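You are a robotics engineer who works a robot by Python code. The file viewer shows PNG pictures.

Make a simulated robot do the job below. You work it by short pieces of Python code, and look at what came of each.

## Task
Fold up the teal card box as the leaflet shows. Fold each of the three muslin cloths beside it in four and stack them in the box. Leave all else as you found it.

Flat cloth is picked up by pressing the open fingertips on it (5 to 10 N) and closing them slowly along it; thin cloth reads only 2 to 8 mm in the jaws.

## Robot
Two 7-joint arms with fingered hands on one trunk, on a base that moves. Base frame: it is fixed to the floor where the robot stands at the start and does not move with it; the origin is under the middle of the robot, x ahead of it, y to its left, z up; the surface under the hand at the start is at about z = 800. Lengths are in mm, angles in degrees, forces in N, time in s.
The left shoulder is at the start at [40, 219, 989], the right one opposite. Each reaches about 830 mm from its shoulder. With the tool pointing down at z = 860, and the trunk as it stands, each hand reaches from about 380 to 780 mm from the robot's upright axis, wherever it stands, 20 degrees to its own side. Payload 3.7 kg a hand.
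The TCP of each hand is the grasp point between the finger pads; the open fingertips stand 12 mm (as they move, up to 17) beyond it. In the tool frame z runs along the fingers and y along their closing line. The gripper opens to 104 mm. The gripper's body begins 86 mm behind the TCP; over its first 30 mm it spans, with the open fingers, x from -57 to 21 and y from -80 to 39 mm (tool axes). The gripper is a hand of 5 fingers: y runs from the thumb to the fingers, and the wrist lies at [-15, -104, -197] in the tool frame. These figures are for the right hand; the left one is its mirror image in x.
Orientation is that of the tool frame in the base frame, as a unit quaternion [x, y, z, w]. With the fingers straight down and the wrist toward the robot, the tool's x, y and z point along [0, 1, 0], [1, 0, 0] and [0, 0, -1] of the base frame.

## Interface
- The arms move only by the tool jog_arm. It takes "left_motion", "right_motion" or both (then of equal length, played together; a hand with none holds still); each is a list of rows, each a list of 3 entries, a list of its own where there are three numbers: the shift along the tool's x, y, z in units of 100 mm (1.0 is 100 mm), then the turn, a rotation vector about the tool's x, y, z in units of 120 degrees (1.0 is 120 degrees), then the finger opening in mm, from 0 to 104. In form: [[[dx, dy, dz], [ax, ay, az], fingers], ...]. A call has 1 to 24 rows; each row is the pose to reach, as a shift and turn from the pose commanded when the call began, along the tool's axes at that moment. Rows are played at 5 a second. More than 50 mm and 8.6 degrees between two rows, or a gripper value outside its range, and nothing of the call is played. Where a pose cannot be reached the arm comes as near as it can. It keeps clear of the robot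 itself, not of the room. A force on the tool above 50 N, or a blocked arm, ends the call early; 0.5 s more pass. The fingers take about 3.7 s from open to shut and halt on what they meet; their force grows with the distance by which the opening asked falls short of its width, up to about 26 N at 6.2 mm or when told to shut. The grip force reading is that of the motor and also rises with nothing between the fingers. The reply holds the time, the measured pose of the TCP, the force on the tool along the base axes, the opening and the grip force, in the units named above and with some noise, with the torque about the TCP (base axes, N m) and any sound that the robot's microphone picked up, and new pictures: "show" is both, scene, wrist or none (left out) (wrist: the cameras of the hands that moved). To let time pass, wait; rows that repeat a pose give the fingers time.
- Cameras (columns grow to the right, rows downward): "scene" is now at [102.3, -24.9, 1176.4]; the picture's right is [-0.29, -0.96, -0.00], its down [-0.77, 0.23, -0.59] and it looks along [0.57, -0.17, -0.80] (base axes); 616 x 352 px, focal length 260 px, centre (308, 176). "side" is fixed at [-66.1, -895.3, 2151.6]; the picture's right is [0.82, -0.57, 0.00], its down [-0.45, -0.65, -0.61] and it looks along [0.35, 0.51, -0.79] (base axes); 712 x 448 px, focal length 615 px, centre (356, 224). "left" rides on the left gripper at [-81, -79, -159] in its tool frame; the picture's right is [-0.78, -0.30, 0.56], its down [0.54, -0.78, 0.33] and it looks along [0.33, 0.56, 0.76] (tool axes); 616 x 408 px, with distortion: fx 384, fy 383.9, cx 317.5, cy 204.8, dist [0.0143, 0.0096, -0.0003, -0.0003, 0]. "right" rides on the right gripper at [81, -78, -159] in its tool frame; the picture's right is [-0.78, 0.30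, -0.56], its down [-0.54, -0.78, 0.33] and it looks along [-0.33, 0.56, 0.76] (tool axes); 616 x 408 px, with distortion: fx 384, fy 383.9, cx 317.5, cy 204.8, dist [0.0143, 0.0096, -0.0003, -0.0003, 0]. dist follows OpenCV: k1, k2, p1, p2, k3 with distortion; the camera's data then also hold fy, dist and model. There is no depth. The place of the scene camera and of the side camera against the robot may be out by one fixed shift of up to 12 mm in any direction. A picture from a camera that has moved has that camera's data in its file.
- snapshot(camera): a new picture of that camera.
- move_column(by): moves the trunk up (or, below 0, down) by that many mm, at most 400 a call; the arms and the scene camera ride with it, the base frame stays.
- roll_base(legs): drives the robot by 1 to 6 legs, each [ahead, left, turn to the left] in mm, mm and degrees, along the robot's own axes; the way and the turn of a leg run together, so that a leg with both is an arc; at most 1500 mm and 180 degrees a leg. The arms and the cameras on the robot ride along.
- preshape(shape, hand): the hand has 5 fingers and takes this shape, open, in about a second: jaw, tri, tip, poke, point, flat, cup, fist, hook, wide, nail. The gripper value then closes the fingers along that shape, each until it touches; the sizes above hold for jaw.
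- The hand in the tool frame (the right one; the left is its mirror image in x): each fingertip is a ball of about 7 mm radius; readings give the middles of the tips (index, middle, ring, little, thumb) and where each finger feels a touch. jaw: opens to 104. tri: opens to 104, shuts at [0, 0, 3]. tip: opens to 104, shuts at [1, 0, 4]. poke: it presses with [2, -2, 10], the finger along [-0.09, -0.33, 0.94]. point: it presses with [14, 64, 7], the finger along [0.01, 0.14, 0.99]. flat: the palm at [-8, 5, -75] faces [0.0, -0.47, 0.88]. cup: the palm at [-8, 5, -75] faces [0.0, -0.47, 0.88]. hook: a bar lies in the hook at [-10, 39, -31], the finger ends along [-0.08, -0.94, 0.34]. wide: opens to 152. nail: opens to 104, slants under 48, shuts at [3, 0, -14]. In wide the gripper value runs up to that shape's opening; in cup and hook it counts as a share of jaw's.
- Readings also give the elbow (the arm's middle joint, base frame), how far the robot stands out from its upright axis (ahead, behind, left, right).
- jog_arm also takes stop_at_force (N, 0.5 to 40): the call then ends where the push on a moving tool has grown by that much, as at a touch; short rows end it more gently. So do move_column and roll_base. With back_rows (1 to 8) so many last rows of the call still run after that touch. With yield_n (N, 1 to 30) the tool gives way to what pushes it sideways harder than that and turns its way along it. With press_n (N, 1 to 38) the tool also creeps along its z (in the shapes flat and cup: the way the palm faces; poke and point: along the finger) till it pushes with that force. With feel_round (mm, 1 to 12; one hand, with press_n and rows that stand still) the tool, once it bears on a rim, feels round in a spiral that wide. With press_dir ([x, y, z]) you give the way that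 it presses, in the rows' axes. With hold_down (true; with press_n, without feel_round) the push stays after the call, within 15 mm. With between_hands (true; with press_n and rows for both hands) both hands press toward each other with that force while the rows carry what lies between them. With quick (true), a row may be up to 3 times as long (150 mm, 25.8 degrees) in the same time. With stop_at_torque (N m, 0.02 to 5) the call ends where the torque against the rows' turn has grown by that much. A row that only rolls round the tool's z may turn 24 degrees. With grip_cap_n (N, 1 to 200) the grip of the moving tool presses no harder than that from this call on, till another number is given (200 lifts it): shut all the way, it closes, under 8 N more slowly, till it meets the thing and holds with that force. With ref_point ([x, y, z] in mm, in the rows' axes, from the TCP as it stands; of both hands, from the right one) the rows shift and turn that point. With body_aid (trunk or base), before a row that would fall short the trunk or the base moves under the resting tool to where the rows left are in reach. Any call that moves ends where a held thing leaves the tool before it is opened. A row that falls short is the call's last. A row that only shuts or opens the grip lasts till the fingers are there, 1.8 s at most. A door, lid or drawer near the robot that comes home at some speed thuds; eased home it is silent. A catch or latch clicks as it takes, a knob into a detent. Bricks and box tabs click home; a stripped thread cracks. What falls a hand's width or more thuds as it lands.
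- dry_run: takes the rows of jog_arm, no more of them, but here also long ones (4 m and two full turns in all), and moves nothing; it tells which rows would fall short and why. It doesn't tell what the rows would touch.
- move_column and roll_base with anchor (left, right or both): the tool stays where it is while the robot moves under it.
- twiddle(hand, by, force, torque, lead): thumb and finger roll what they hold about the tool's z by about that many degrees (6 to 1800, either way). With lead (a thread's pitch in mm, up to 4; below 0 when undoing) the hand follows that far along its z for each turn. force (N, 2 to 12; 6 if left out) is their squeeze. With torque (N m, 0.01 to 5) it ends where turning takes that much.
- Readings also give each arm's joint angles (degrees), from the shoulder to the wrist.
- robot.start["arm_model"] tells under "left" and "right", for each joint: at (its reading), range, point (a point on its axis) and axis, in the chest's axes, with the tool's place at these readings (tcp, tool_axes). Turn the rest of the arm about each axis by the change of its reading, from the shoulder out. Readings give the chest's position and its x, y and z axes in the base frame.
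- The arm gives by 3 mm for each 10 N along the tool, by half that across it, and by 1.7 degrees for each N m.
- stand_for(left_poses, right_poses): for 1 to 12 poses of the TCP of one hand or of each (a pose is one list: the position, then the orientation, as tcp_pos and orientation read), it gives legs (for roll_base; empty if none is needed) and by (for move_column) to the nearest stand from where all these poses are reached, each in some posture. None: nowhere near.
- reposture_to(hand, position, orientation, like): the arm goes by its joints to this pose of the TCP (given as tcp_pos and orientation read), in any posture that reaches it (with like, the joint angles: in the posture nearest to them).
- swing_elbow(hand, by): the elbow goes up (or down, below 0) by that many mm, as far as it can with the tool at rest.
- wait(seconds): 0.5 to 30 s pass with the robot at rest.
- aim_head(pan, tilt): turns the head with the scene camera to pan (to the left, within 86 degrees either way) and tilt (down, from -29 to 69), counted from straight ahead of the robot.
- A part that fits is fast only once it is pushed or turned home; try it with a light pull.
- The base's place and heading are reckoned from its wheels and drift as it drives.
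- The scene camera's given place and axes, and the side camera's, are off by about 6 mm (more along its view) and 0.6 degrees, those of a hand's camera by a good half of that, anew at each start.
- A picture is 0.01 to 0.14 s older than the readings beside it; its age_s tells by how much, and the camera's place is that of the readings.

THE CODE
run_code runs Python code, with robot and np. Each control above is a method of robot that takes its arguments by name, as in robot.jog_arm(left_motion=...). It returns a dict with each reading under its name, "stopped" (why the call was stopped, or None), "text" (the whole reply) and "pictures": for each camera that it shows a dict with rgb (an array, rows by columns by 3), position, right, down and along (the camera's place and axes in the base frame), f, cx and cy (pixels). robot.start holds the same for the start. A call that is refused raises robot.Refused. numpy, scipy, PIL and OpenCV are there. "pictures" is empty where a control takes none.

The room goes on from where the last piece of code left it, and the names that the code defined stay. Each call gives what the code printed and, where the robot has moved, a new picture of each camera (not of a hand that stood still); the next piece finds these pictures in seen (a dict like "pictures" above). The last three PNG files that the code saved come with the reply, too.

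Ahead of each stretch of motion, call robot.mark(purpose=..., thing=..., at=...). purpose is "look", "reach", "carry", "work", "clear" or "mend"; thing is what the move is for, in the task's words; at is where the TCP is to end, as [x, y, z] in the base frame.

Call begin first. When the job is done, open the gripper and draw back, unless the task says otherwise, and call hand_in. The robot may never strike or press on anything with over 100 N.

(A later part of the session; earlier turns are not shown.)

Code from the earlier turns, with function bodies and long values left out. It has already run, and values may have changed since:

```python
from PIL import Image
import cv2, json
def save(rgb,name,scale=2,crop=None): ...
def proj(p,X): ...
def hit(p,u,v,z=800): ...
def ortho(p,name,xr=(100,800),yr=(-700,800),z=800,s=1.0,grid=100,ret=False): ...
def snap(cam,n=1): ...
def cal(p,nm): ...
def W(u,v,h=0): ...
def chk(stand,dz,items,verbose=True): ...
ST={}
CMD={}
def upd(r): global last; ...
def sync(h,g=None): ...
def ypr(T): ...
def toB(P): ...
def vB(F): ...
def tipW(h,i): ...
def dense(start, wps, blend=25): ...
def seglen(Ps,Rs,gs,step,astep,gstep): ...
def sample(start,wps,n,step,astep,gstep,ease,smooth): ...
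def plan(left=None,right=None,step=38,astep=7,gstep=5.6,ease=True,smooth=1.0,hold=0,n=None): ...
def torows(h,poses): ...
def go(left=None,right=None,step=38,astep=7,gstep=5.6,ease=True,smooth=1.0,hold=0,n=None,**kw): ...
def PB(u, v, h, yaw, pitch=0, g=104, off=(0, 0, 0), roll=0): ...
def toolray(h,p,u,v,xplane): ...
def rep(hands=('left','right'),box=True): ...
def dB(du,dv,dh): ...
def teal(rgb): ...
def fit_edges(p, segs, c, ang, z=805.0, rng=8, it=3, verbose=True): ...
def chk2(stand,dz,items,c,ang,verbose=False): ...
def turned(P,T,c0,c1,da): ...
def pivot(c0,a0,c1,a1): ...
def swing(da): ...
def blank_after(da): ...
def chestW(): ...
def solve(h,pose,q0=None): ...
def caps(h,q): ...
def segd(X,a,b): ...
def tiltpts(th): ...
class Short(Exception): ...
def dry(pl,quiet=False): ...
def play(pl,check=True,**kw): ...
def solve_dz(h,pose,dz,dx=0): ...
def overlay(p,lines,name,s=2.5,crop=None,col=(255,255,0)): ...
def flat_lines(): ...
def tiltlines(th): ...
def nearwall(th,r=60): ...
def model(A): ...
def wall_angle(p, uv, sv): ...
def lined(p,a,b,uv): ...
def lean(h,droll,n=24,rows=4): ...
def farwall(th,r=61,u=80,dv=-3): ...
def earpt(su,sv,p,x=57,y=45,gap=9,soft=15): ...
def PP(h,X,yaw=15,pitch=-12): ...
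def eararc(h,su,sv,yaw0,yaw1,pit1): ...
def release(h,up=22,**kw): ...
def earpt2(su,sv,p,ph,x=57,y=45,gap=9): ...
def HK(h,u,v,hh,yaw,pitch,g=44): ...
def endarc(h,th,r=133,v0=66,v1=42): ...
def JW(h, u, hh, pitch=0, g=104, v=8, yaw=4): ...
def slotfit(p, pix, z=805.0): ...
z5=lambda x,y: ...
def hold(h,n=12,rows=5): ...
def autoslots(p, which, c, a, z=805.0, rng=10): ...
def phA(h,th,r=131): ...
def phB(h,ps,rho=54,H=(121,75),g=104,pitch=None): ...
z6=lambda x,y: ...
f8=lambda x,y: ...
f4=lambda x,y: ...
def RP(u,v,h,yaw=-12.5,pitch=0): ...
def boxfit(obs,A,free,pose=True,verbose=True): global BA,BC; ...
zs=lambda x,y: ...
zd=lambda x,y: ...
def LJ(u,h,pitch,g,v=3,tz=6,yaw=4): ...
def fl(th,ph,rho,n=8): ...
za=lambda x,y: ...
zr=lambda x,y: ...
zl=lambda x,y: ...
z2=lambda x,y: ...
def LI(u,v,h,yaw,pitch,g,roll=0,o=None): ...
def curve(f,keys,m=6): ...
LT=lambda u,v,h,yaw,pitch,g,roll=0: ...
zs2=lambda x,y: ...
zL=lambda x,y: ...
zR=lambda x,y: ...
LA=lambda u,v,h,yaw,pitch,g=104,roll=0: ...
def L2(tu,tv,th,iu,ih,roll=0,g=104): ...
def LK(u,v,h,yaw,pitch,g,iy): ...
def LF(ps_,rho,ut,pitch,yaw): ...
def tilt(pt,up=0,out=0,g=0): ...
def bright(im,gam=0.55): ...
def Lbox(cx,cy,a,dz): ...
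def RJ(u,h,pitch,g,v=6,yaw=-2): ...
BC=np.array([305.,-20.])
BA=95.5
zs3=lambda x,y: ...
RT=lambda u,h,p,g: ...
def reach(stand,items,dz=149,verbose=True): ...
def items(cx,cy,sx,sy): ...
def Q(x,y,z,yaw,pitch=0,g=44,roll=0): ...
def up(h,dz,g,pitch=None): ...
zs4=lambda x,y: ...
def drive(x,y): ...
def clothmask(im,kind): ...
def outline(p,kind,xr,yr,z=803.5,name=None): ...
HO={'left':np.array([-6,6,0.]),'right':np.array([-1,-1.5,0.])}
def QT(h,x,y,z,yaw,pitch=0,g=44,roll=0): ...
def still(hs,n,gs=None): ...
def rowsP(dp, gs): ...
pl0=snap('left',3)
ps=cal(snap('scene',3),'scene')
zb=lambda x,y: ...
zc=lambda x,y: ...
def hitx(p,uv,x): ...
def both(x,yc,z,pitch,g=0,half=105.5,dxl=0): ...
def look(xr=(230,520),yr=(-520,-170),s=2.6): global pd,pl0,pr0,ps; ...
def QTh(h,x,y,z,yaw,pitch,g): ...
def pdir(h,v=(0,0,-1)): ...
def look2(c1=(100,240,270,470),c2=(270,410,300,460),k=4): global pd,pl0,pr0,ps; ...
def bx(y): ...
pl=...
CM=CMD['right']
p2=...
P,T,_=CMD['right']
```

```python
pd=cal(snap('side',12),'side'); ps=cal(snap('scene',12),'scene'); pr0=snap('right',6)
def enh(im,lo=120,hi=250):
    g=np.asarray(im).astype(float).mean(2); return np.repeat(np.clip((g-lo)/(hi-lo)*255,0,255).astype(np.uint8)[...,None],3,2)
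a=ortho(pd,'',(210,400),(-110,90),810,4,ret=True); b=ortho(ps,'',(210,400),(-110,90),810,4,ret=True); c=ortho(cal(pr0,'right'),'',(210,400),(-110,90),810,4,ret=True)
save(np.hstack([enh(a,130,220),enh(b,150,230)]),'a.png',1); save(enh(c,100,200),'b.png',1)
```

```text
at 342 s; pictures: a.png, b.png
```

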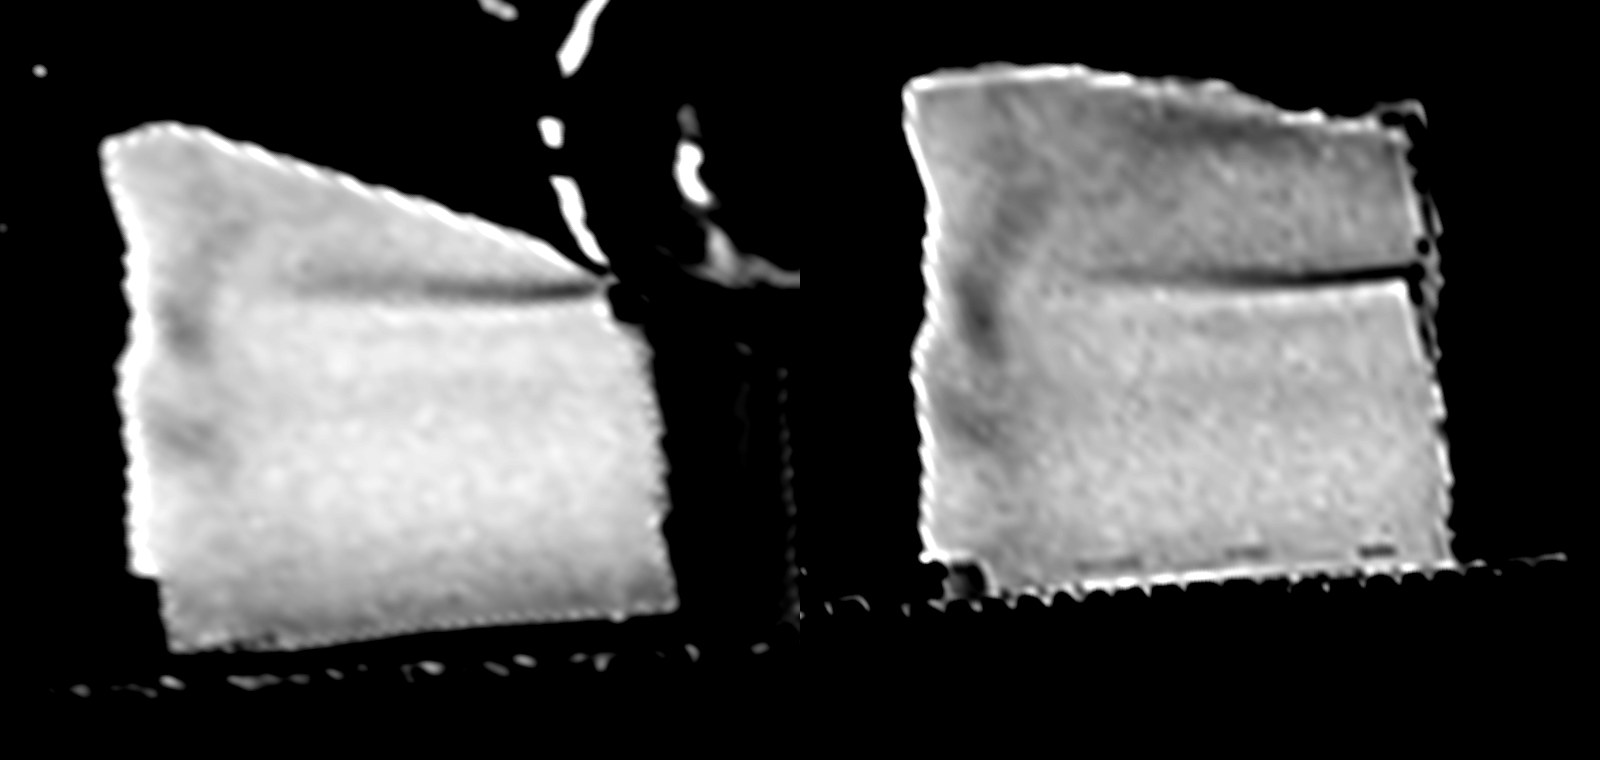

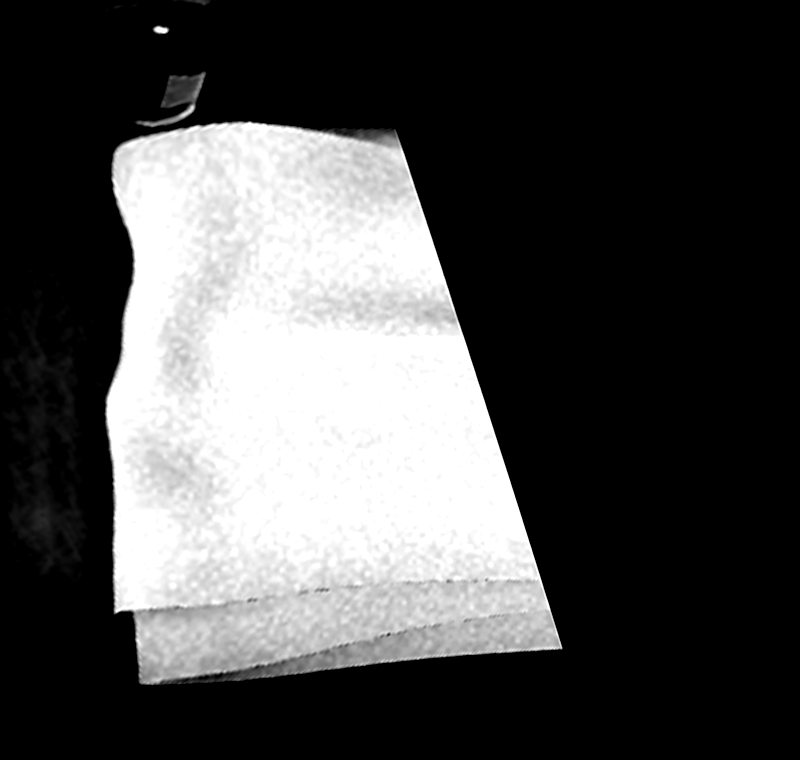

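```python
ortho(pd,'a.png',(100,820),(250,720),803.5,1.6,50)
XW=outline(pd,'white',(110,480),(300,680)); XY=outline(pd,'yellow',(460,800),(270,620))
def items():
    I=[]
    for x,yc,z,p,a in[(306,487,814,0,6),(306,487,955,0,6),(385,495,822,20,6),(620,438,814,0,2.5),(620,438,960,0,2.5)]:
        c,s=np.cos(np.radians(a)),np.sin(np.radians(a))
        I+=[('left',(round(x-105*s),round(yc+105*c),z),a-10,p),('right',(round(x+105*s),round(yc-105*c),z),a+10,p)]
    I+=[('right',(335,490,814),96,0),('right',(335,490,1000),96,0),('right',(308,-90,1030),95,6),('right',(308,-85,934),95,9),('right',(302,38,830),95,20)]
    return I
for st in [(-110,400,5),(-110,320,5),(-110,250,5),(-140,350,5),(-120,330,-10),(-120,300,15),(-100,260,20)]:
    print(st,reach(st,items(),verbose=False).round(0))
```

```text
white rect [264.1 447.5 162.  198.5   4.6] centroid 244.7 432.2 side 142.3
yellow rect [624.3 437.  274.4 270.3   2.4] centroid 625.5 437.9 side 261.5
(-110, 400, 5) [0. 0. 0. 0. 0. 0. 7. 0. 0. 0. 0. 0. 0. 0. 0.]
(-110, 320, 5) [0. 0. 0. 0. 0. 0. 6. 9. 0. 0. 0. 0. 0. 0. 0.]
(-110, 250, 5) [ 0.  0.  0.  0.  0.  0. 11. 28.  2. 17.  0.  0.  0.  0.  0.]
(-140, 350, 5) [ 0.  0.  0.  0.  0.  0. 28. 24. 17. 14.  0.  0.  0.  0.  0.]
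(-120, 330, -10) [ 0.  0.  0.  0.  0.  0.  0. 58.  0. 46.  0.  0.  0.  0.  0.]
(-120, 300, 15) [ 0.  0.  0.  0.  0.  0. 44.  0. 32.  0.  0.  0.  0.  0.  0.]
(-100, 260, 20) [ 0.  0.  0.  0.  0.  0. 46.  0. 35.  0.  0.  0.  0.  0.  0.]
at 342 s; pictures: a.png
```

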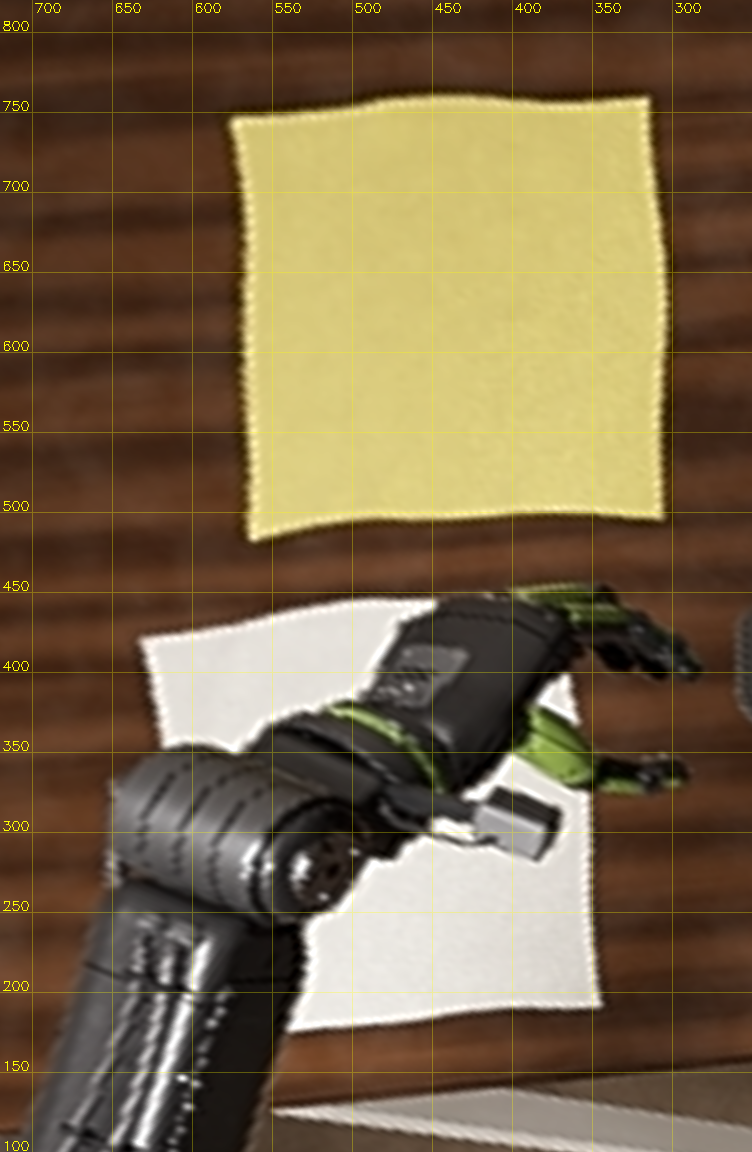

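```python
for st in [(-95,385,4),(-85,370,4),(-80,375,5)]:
    print(st,round(np.hypot(156-st[0],703-st[1])),reach(st,items(),verbose=False).round(0))
reach((-85,372,4.5),items())
for h in ('left','right'): print([j['range'] for j in robot.start['arm_model'][h]['joints']] if 'joints' in robot.start['arm_model'][h] else robot.start['arm_model'][h].keys())
print(ST['left']['q'],ST['right']['q'])
```

```text
(-95, 385, 4) 405 [0. 0. 0. 0. 0. 0. 0. 0. 0. 0. 0. 0. 0. 0. 0.]
(-85, 370, 4) 411 [0. 0. 0. 0. 0. 0. 0. 0. 0. 0. 0. 0. 0. 0. 0.]
(-80, 375, 5) 404 [0. 0. 0. 0. 0. 0. 0. 0. 0. 0. 0. 0. 0. 0. 0.]
  left  (295, 591, 814) -4 0 [ 60.  61. -86. 132.  29. -69.  72.] 0.0
  right (317, 383, 814) 16 0 [ 68.  28. -94. 121.  29. -84.  85.] 0.0
  left  (295, 591, 955) -4 0 [ 86.  63. -82. 138.  58. -80.  68.] 0.0
  right (317, 383, 955) 16 0 [ 93.  28. -90. 127.  56. -88.  88.] 0.0
  left  (374, 599, 822) -4 20 [ 49.  59. -78. 124.   4. -57.  78.] 0.0
  right (396, 391, 822) 16 20 [ 51.  29. -80. 115.   1. -76.  75.] 0.0
  left  (615, 543, 814) -7.5 0 [ 76.  11. -86.  37.  69. -45.  20.] 0.0
  right (625, 333, 814) 12.5 0 [  82.    9. -105.   40.   77.  -41.   35.] 0.0
  left  (615, 543, 960) -7.5 0 [ 90.  15. -85.  46.  73. -59.  22.] 0.0
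  right (625, 333, 960) 12.5 0 [  97.   13. -103.   49.   83.  -54.   33.] 0.0
  right (335, 490, 814) 96 0 [ 79.  16. -99.  87.  96. -43. -27.] 0.0
  right (335, 490, 1000) 96 0 [ 96.  17. -87.  91. 108. -60. -20.] 0.0
  right (308, -90, 1030) 95 6 [  94.   82.  -79.   70.  130. -110.  -90.] 0.0
  right (308, -85, 934) 95 9 [  83.   84.  -87.   70.  135.  -97. -103.] 0.0
  right (302, 38, 830) 95 20 [  64.   79.  -89.   83.  149.  -74. -110.] 0.0
dict_keys(['at', 'range', 'point', 'axis', 'slides', 'tcp', 'tool_axes'])
dict_keys(['at', 'range', 'point', 'axis', 'slides', 'tcp', 'tool_axes'])
[ 87.4  77.6 -80.1 108.8  75.5 -59.   24.8] [ 90.2  -8.2 -88.3  59.9 104.  -50.3 -21.8]
at 342 s; pictures: none, as the robot has not moved
```

```python
print(np.array(robot.start['arm_model']['right']['range']).tolist()); print(np.array(robot.start['arm_model']['left']['range']).tolist())
reach((-75,320,5),items())
print()
reach((-85,372,4.5),[('left',(330,490,814),-84,0),('left',(330,490,1000),-84,0),('left',(300,50,1030),-86,6),('left',(300,48,934),-86,9),('left',(306,-70,830),-86,20)])
```

```text
[[-66.0, 170.0], [-23.0, 147.0], [-147.0, 147.0], [2.0, 144.0], [-164.0, 164.0], [-115.0, 115.0], [-172.0, 172.0]]
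[[-66.0, 170.0], [-23.0, 147.0], [-147.0, 147.0], [2.0, 144.0], [-164.0, 164.0], [-115.0, 115.0], [-172.0, 172.0]]
  left  (295, 591, 814) -4 0 [ 62.  71. -88. 132.  32. -59.  67.] 0.0
  right (317, 383, 814) 16 0 [ 63.  18. -89. 116.  27. -91.  84.] 0.0
  left  (295, 591, 955) -4 0 [ 85.  75. -81. 138.  62. -73.  58.] 0.0
  right (317, 383, 955) 16 0 [ 96.  18. -93. 121.  58. -89.  94.] 0.0
  left  (374, 599, 822) -4 20 [ 48.  68. -78. 124.   4. -48.  78.] 0.0
  right (396, 391, 822) 16 20 [ 50.  20. -81. 111.  -1. -81.  75.] 0.0
  left  (615, 543, 814) -7.5 0 [ 76.  18. -86.  42.  71. -44.  17.] 0.0
  right (625, 333, 814) 12.5 0 [  82.    4. -104.   38.   73.  -43.   40.] 0.0
  left  (615, 543, 960) -7.5 0 [ 89.  22. -83.  50.  75. -59.  18.] 0.0
  right (625, 333, 960) 12.5 0 [  97.    7. -104.   47.   83.  -55.   38.] 0.0
  right (335, 490, 814) 96 0 [ 79.   8. -99.  82.  94. -43. -23.] 0.0
  right (335, 490, 1000) 96 0 [ 97.   9. -88.  86. 107. -58. -17.] 0.0
  right (308, -90, 1030) 95 6 [  95.   86.  -81.   84.  133. -102.  -82.] 0.0
  right (308, -85, 934) 95 9 [ 86.  88. -90.  85. 136. -89. -96.] 0.0
  right (302, 38, 830) 95 20 [  65.   80.  -91.   93.  147.  -65. -105.] 0.0

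  left  (330, 490, 814) -84 0 [ 67.  44. -83. 102.  94. -54. -39.] 0.0
  left  (330, 490, 1000) -84 0 [ 84.  44. -71. 105. 107. -72. -28.] 0.0
  left  (300, 50, 1030) -86 6 [101. -19. -90.  67. 105. -43.  -6.] 25.7
  left  (300, 48, 934) -86 9 [ 84. -19. -90.  67.  88. -40.  -5.] 19.9
  left  (306, -70, 830) -86 20 [ 58. -19. -90.  63.  64. -17.  -9.] 100.4
at 342 s; pictures: none, as the robot has not moved
```

```python
robot.mark(purpose='reach',thing='white muslin cloth',at=[306,487,950])
bx0,by0,_=last['robot x, y, heading']; D=np.array([-85-bx0,335-by0])
pl=plan(left=[QT('left',297-D[0],591-D[1],945,-4,0,40)],right=[QT('right',319-D[0],381-D[1],945,16,0.6,40)])
print(len(pl['left'])); play(pl); rep(box=False); print(ST['left']['q'],ST['right']['q'],last['stands out'],last['left_elbow'],last['right_elbow'])
```

```text
12
t 344.7 | stopped:  | 
 L P[238.   -9.3 942.8] ypr[-3.7  0.1  0.2] g39.8 gf0.0 F[0.4 0.3 0.1]
 R P[ 257.  -211.2  944.9] ypr[15.9  0.8  0.5] g39.1 gf0.0 F[ 0.  -0.7 -0.1]
[ 86.2  68.3 -84.9 136.4  57.3 -73.8  63.2] [ 109.7   18.7 -108.   123.    60.3  -73.9  101.6] [480.0, 360.0, 570.0, 370.0] [-18.9, 260.9, 1130.0] [207.8, -530.9, 1234.9]
at 345 s; pictures: scene, right, left, side
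```

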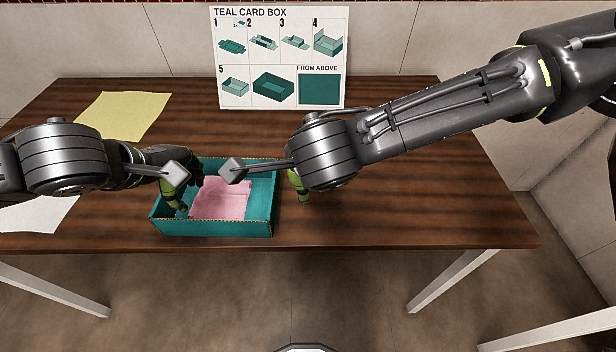

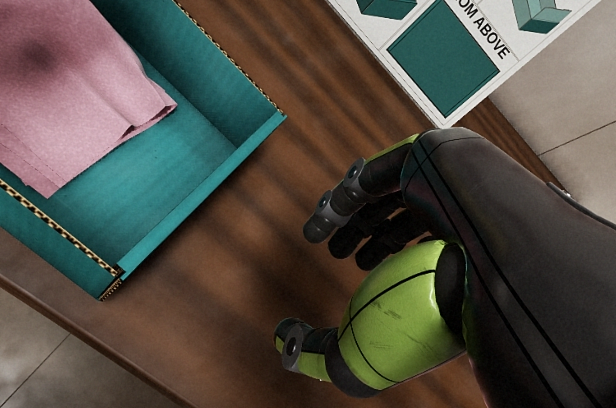

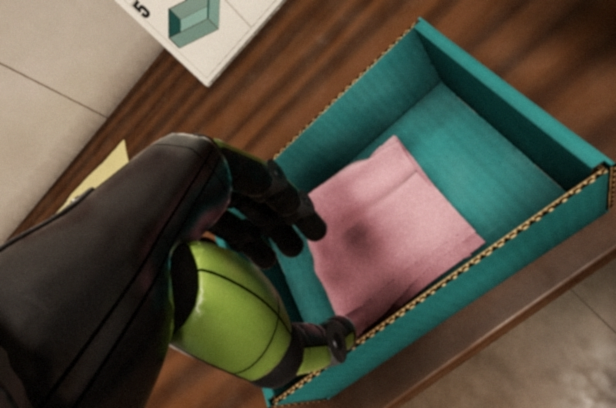

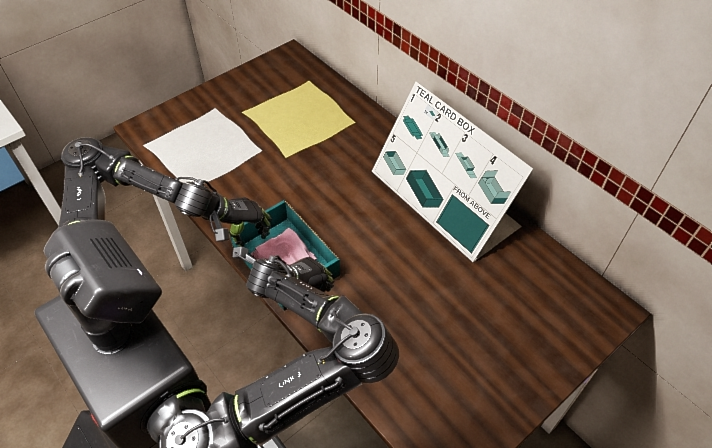

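```python
pd=cal(snap('side',10),'side')
ortho(pd,'a.png',(100,820),(250,720),803.5,1.6,50)
XW=outline(pd,'white',(140,480),(300,680)); XY=outline(pd,'yellow',(460,800),(270,620))
save(bright(pd['rgb'],0.6),'b.png',3,(0,0,320,290))
for z in (0,800): print(z,[hit(pd,u,v,z).round(0) for u,v in((22,135),(0,100),(63,228),(186,268),(120,135),(294,41))])
Box0=(BC.copy() if hasattr(BC,'copy') else BC,BA); print(Box0)
```

```text
white rect [291.5 465.3 313.3 302.1   6. ] centroid 309.4 484.6 side 259.6
yellow rect [624.3 437.2 274.4 269.9   2.4] centroid 625.5 437.9 side 261.6
0 [array([-176., 1907.,    0.]), array([-195., 2241.,    0.]), array([-198., 1209.,    0.]), array([160., 705.,   0.]), array([ 228., 1629.,    0.]), array([1346., 1803.,    0.])]
800 [array([-136.,  867.,  800.]), array([-147., 1076.,  800.]), array([-149.,  427.,  800.]), array([ 76., 111., 800.]), array([119., 691., 800.]), array([821., 801., 800.])]
(array([301.8, -21.1]), np.float64(93.56456268798615))
at 345 s; pictures: a.png, b.png
```

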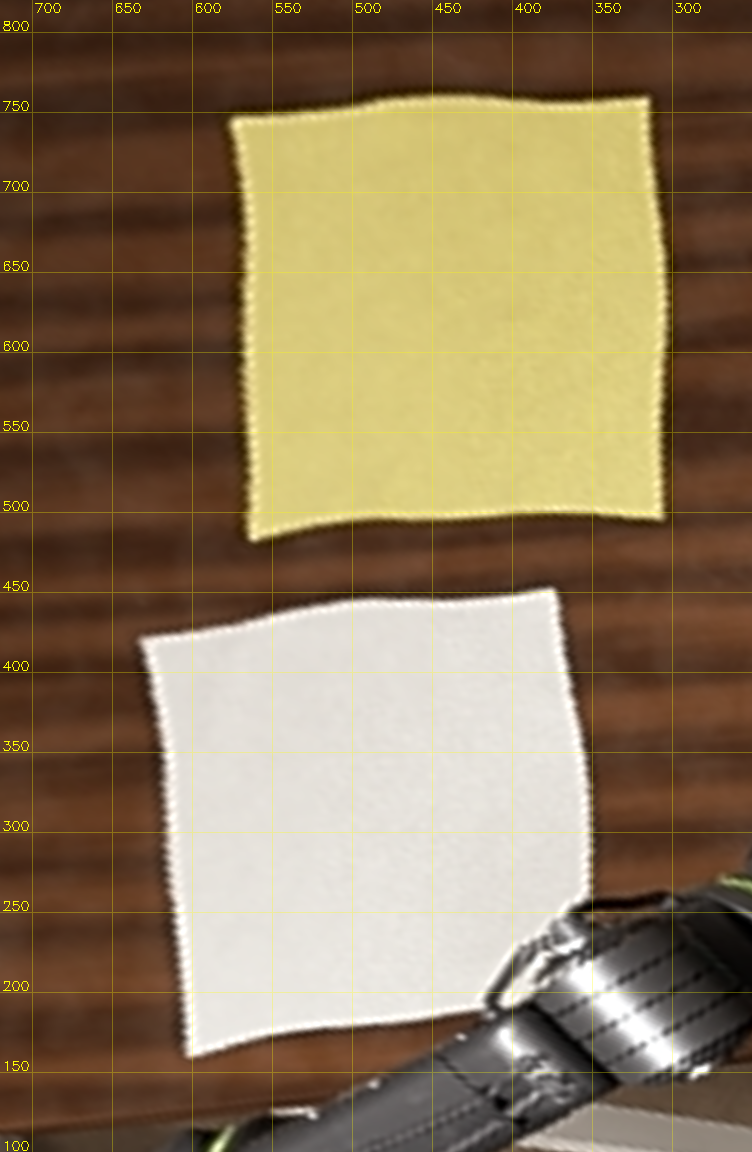

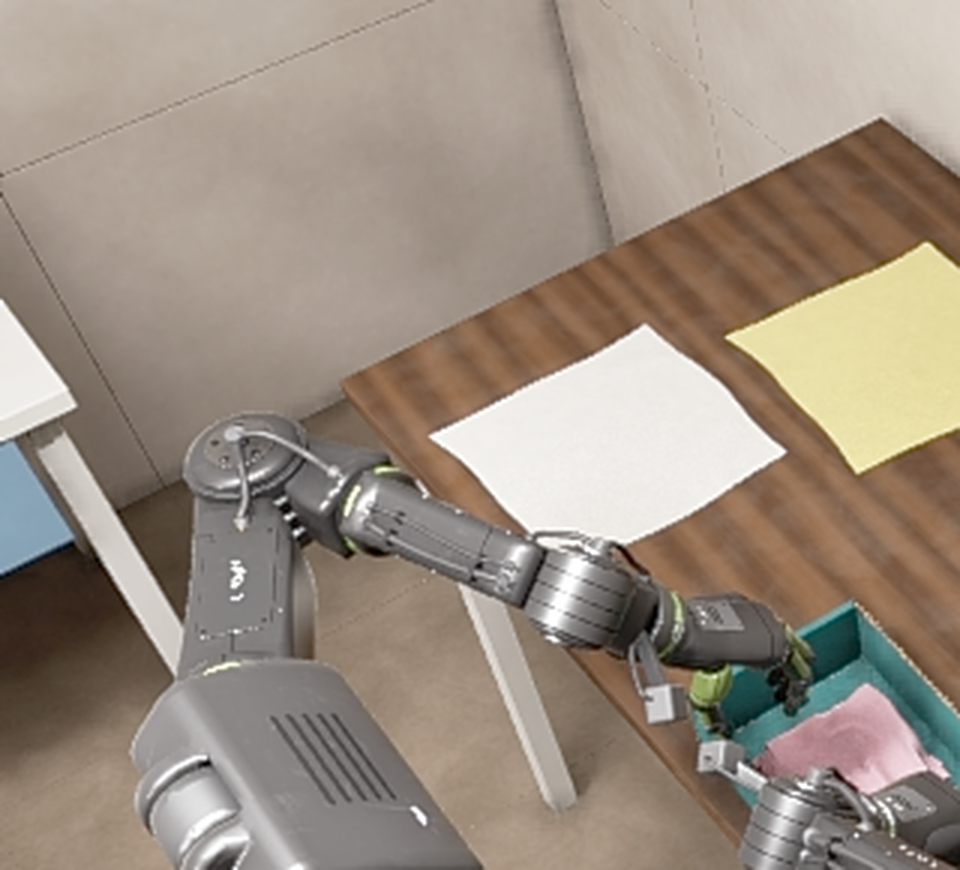

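```python
drive(-85,335); rep(box=False)
look((100,800),(-180,700),1.25)
```

```text
None [-82.0, 328.9, 4.2]
t 348.4 | stopped:  | 
 L P[307.6 568.2 943.6] ypr[-4.8  0.1  0.2] g39.8 gf0.0 F[0.3 0.  0. ]
 R P[322.9 366.2 944.9] ypr[15.   0.7  0.2] g39.1 gf0.1 F[ 0.1 -0.5  0.1]
at 348 s; pictures: scene, right, left, side, a.png, b.png, c.png
```

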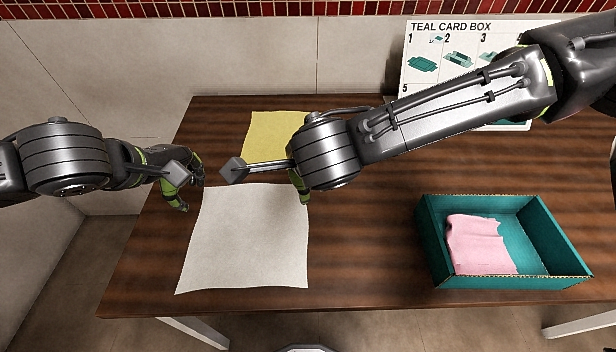

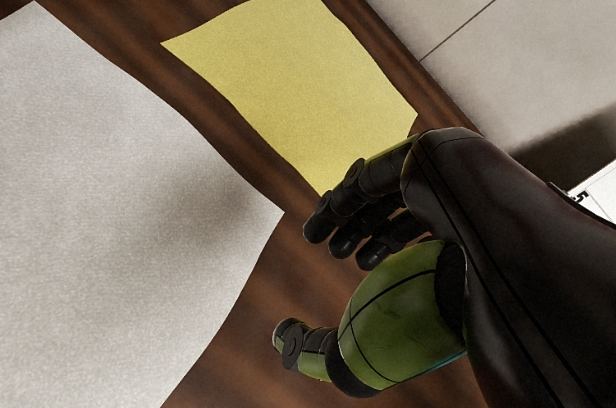

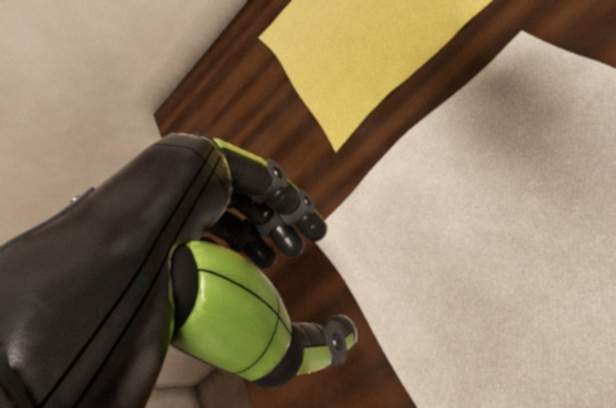

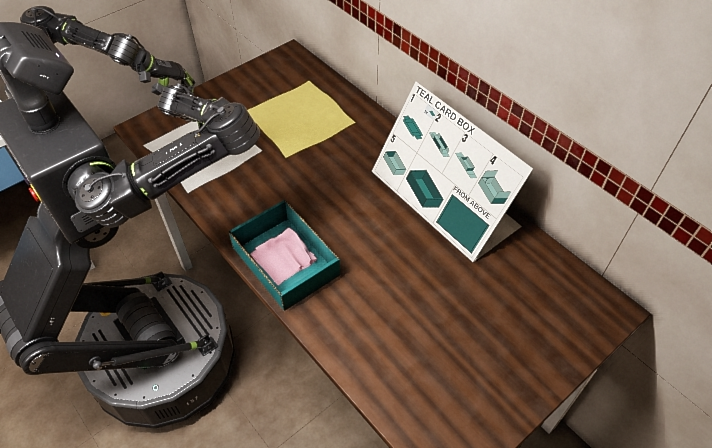

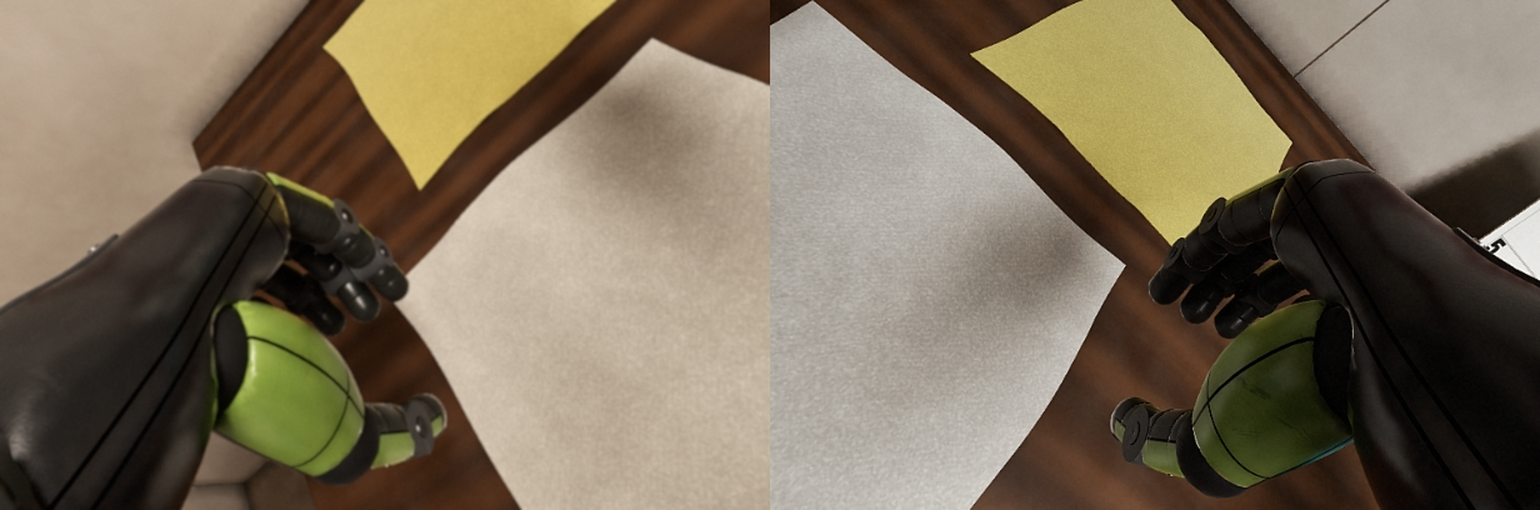

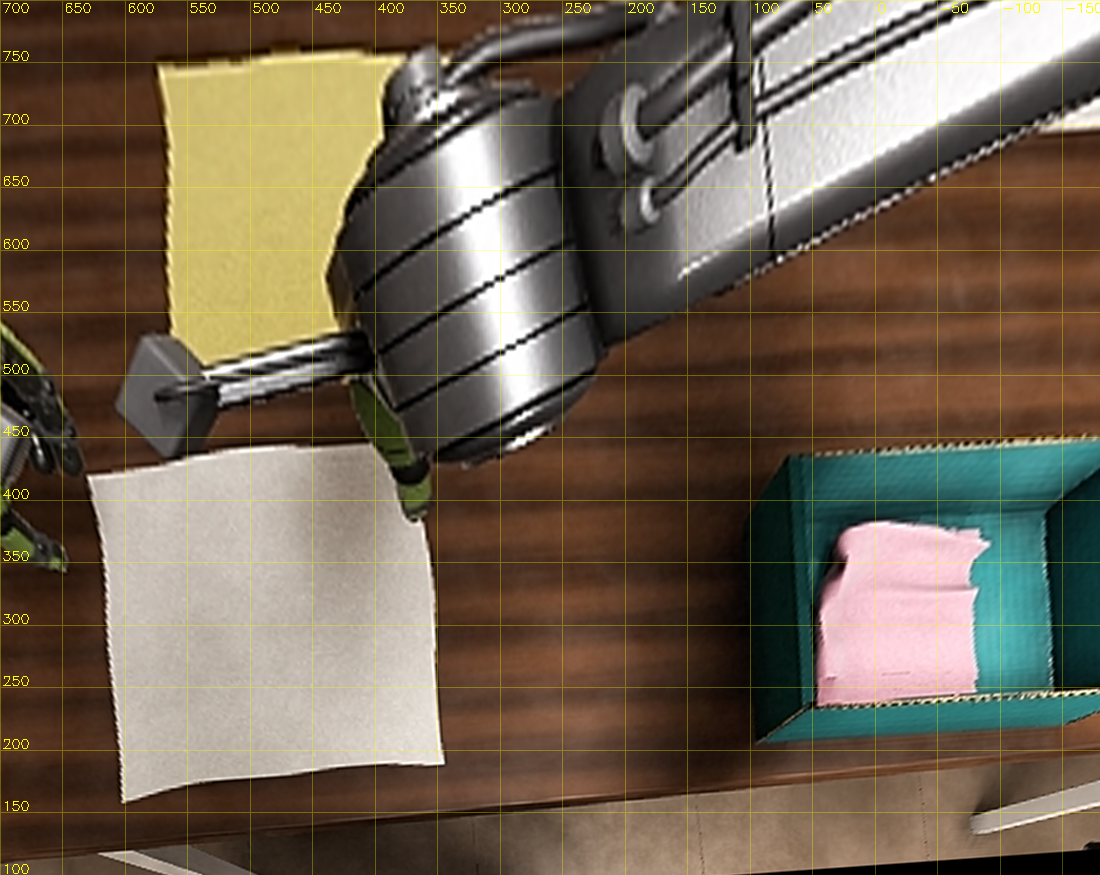

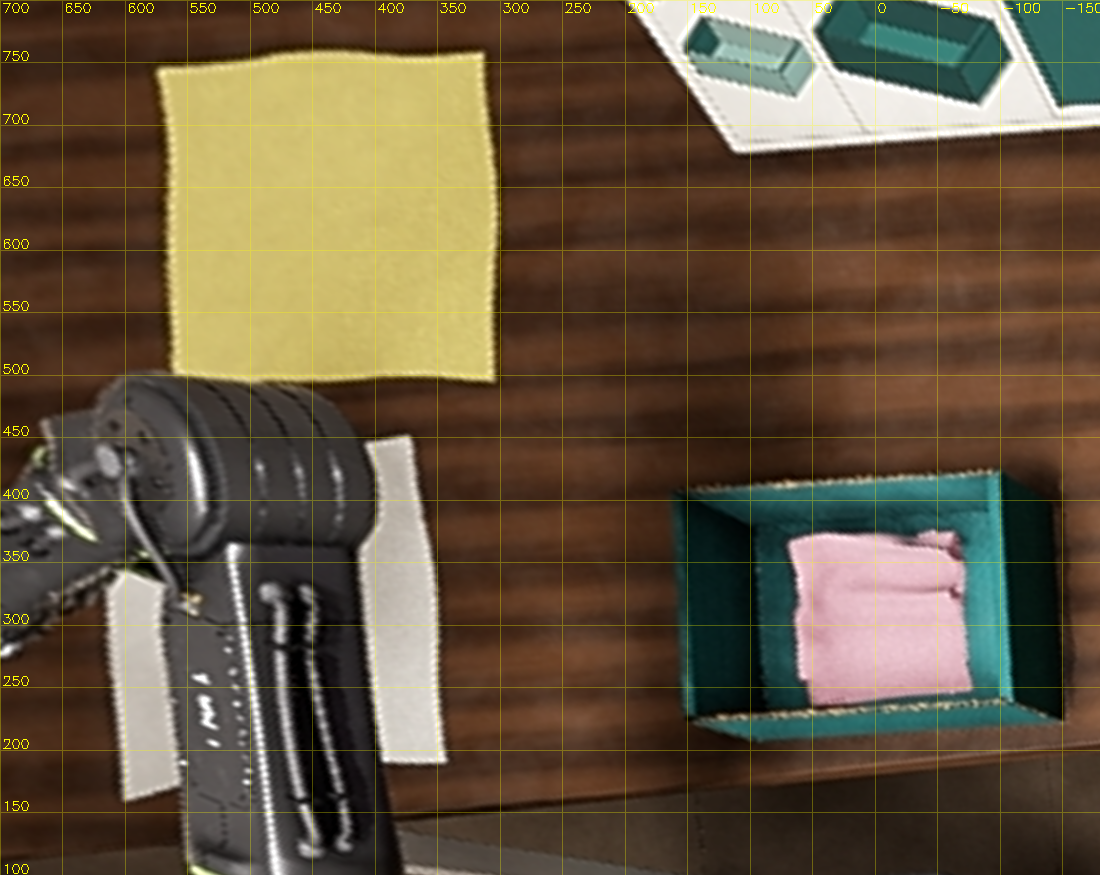

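```python
pc=cal(pr0,'right')
print('R cam FR',hit(pc,284.5,212,803.5),'want 451,373; FL',hit(pc,35,1,803.5),'want 421,632; yNL',hit(pc,160.5,42.5,803.5),'want 483,565')
print('L cam FR',hit(pl0,522,30.5,803.5),'want 451,373; yNL',hit(pl0,336,152.5,803.5),'want 483,565; yFL',hit(pl0,258.5,38,803.5),'745,575')
im=cv2.resize(np.asarray(ps['rgb']),None,fx=6,fy=6,interpolation=cv2.INTER_CUBIC); im=bright(im,0.6).copy()
for h in ST:
    for i in (0,1,4):
        u,v=proj(ps,tipW(h,i)+HO[h]); d=np.linalg.norm(tipW(h,i)-ps['position']); cv2.circle(im,(int(u*6),int(v*6)),int(7*260/d*6),(255,0,0),1)
Image.fromarray(im[140*6:225*6,140*6:330*6]).save('a.png')
```

```text
R cam FR [441.7 375.7 803.5] want 451,373; FL [412.2 633.2 803.5] want 421,632; yNL [475.4 566.5 803.5] want 483,565
L cam FR [459.5 370.  803.5] want 451,373; yNL [490.4 562.3 803.5] want 483,565; yFL [760.5 574.2 803.5] 745,575
at 348 s; pictures: a.png
```

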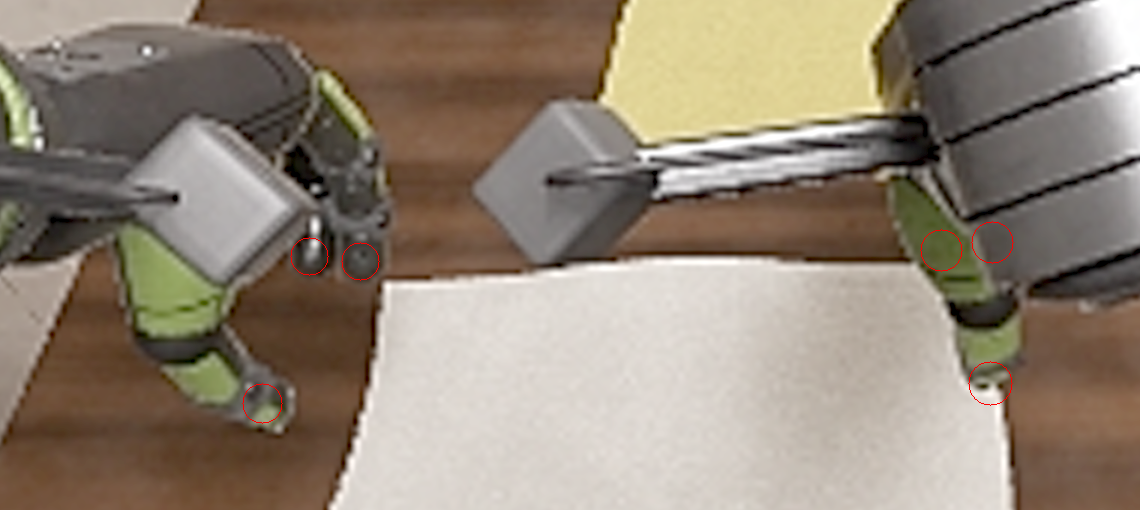

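```python
HO['right']=np.array([4,-1.5,0.]); HO['left']=np.array([-7,5,0.])
robot.mark(purpose='reach',thing='white muslin cloth, midline',at=[308,484,815])
go(left=[QT('left',297,589,822,-4,0.1,40)],right=[QT('right',319,378,822,16,0.6,40)],step=28); rep(box=False)
look((130,480),(310,670),2.4)
def tipsview(box,k=6,name='c.png'):
    im=cv2.resize(np.asarray(ps['rgb']),None,fx=k,fy=k,interpolation=cv2.INTER_CUBIC); im=bright(im,0.7).copy()
    for h in ST:
        for i in (0,1,4):
            u,v=proj(ps,tipW(h,i)+HO[h]); d=np.linalg.norm(tipW(h,i)+HO[h]-ps['position']); cv2.circle(im,(int(u*k),int(v*k)),int(7*260/d*k),(255,0,0),1)
    Image.fromarray(im[box[1]*k:box[3]*k,box[0]*k:box[2]*k]).save(name)
tipsview((160,180,340,270),8)
```

```text
t 350.3 | stopped:  | 
 L P[303.5 585.8 821.3] ypr[-3.9  0.1  0.1] g39.8 gf0.1 F[ 0.2  0.3 -0.2]
 R P[315.3 381.7 821.7] ypr[16.3  0.6 -0. ] g39.1 gf0.1 F[ 0.1 -0.6 -0.1]
at 350 s; pictures: scene, right, left, side, a.png, b.png, c.png
```

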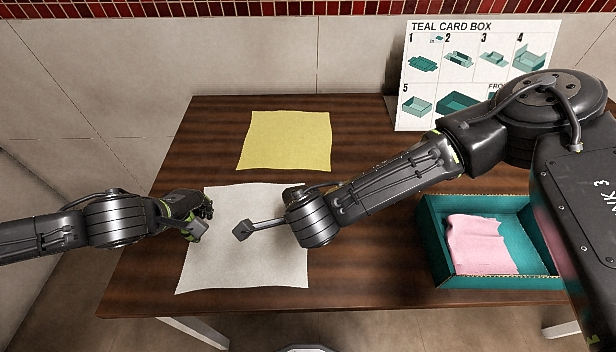

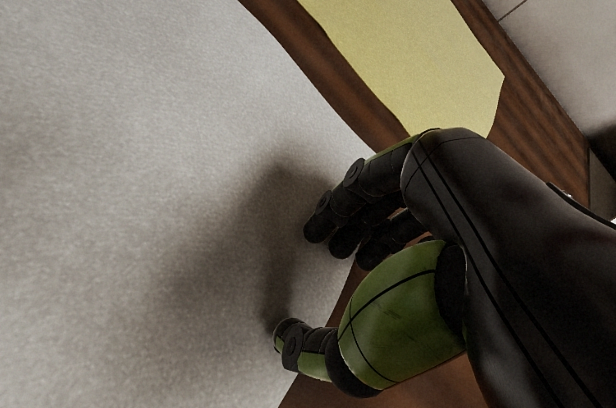

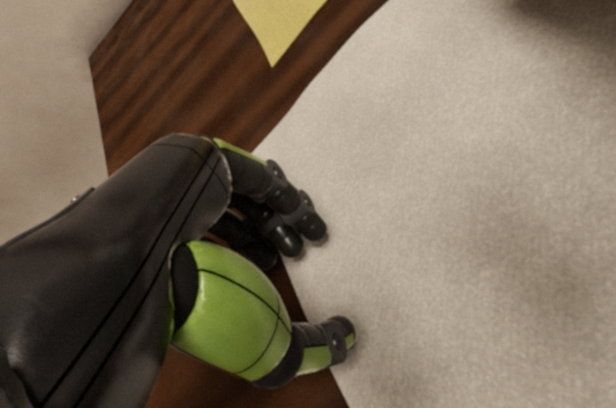

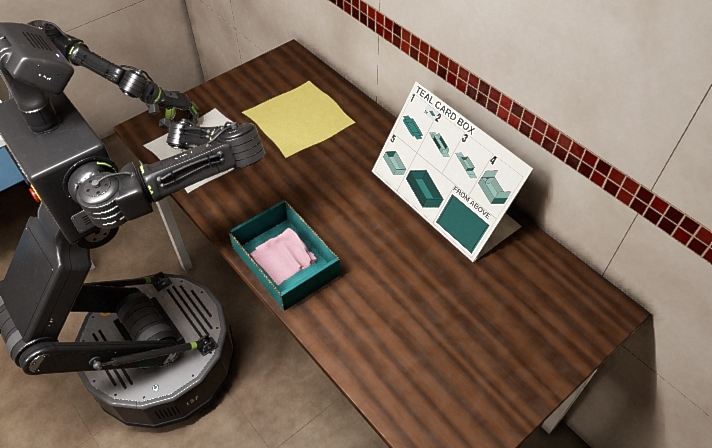

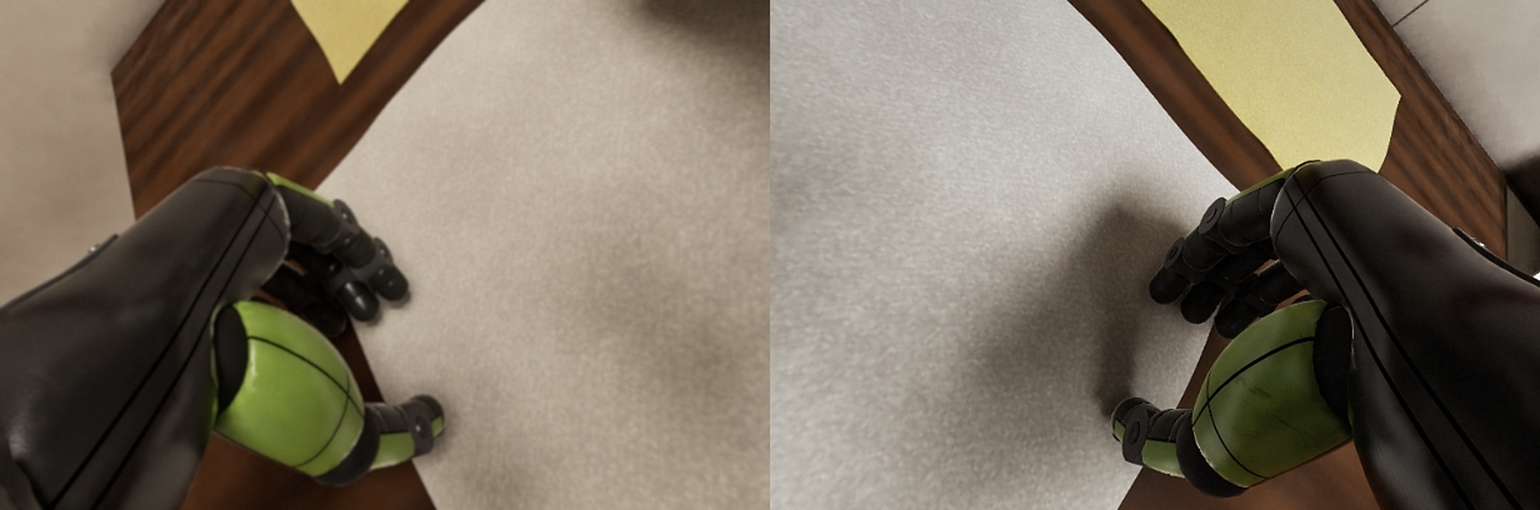

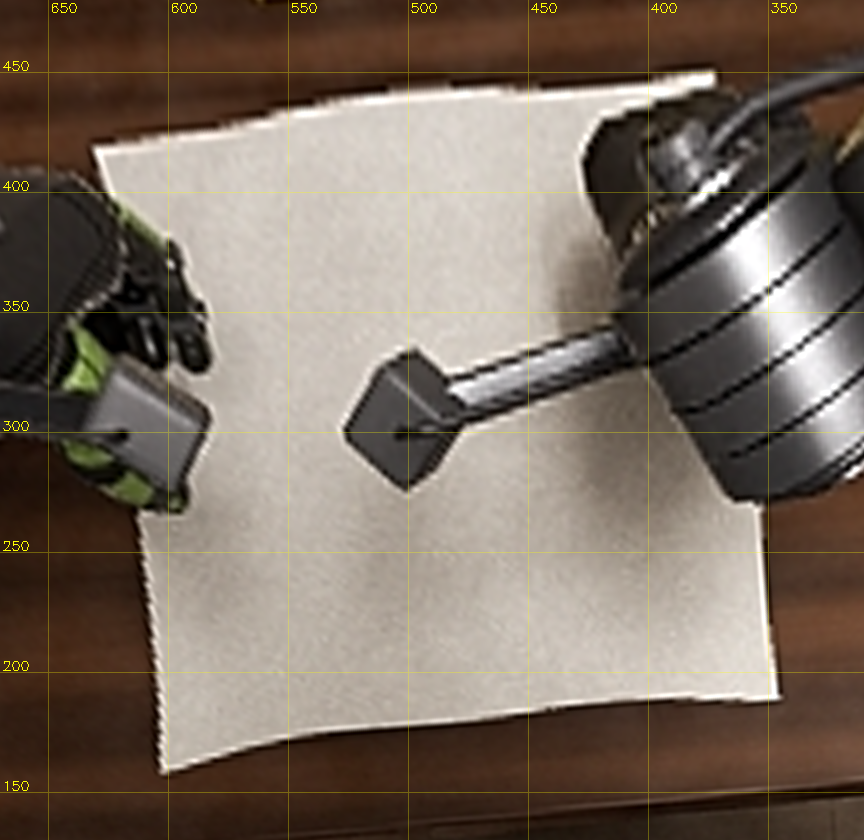

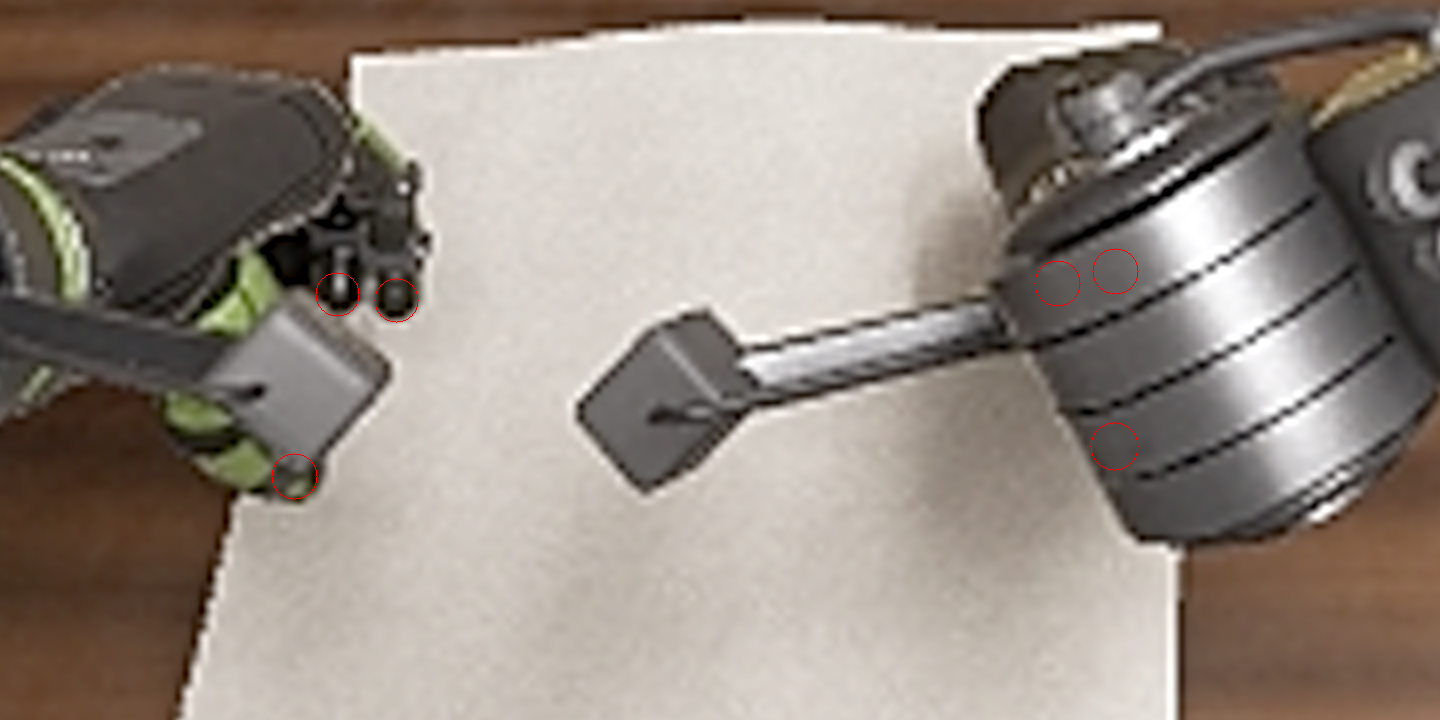

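```python
pc=cal(pr0,'right')
for uv in ((373,153),(310,88),(238,0),(281,404),(352,263)):
    X=hit(pc,*uv,803.5); d=np.linalg.norm(XW-X[:2]-HO['right'][:2],axis=1); print(uv,X.round(1),'nearest outline',XW[d.argmin()],d.min().round(1))
r=upd(robot.jog_arm(**still(('left','right'),7),press_n=6.5))
for h in ST: sync(h)
rep(box=False)
for h in ST: print(h,[ (tipW(h,i)+HO[h]).round(1) for i in (0,1,4)])
pr0=snap('right',3); pc=cal(pr0,'right'); save(pr0['rgb'],'a.png',1.5)
```

```text
(373, 153) [438.1 392.  803.5] nearest outline [449. 392.] 7.1
(310, 88) [432.  455.6 803.5] nearest outline [445. 454.] 9.0
(238, 0) [434.5 528.1 803.5] nearest outline [440. 527.] 1.5
(281, 404) [269.1 352.5 803.5] nearest outline [273. 352.] 1.0
(352, 263) [355.3 359.9 803.5] nearest outline [359. 357.] 1.5
t 352.2 | stopped:  | left_mean force: [-0.19, -0.15, 4.01] / right_mean force: [-0.25, -0.66, 3.82] / right_touch: [-, -, -, -, [2.7, -32.1, 11.9]]
 L P[304.2 585.5 813.1] ypr[-4.   0.3 -0.2] g40.3 gf0.1 F[-0.6 -0.5  6.9]
 R P[314.8 382.  812.9] ypr[16.1  0.3  0.1] g38.2 gf0.0 F[-0.7 -1.   8.3]
left [array([324.4, 582.2, 810.1]), array([324.9, 599.7, 809.9]), array([268.6, 592.6, 810.1])]
right [array([342.5, 393.8, 808.9]), array([347.5, 377.5, 808.8]), array([292.2, 371.5, 810. ])]
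at 352 s; pictures: scene, right, left, side, a.png
```

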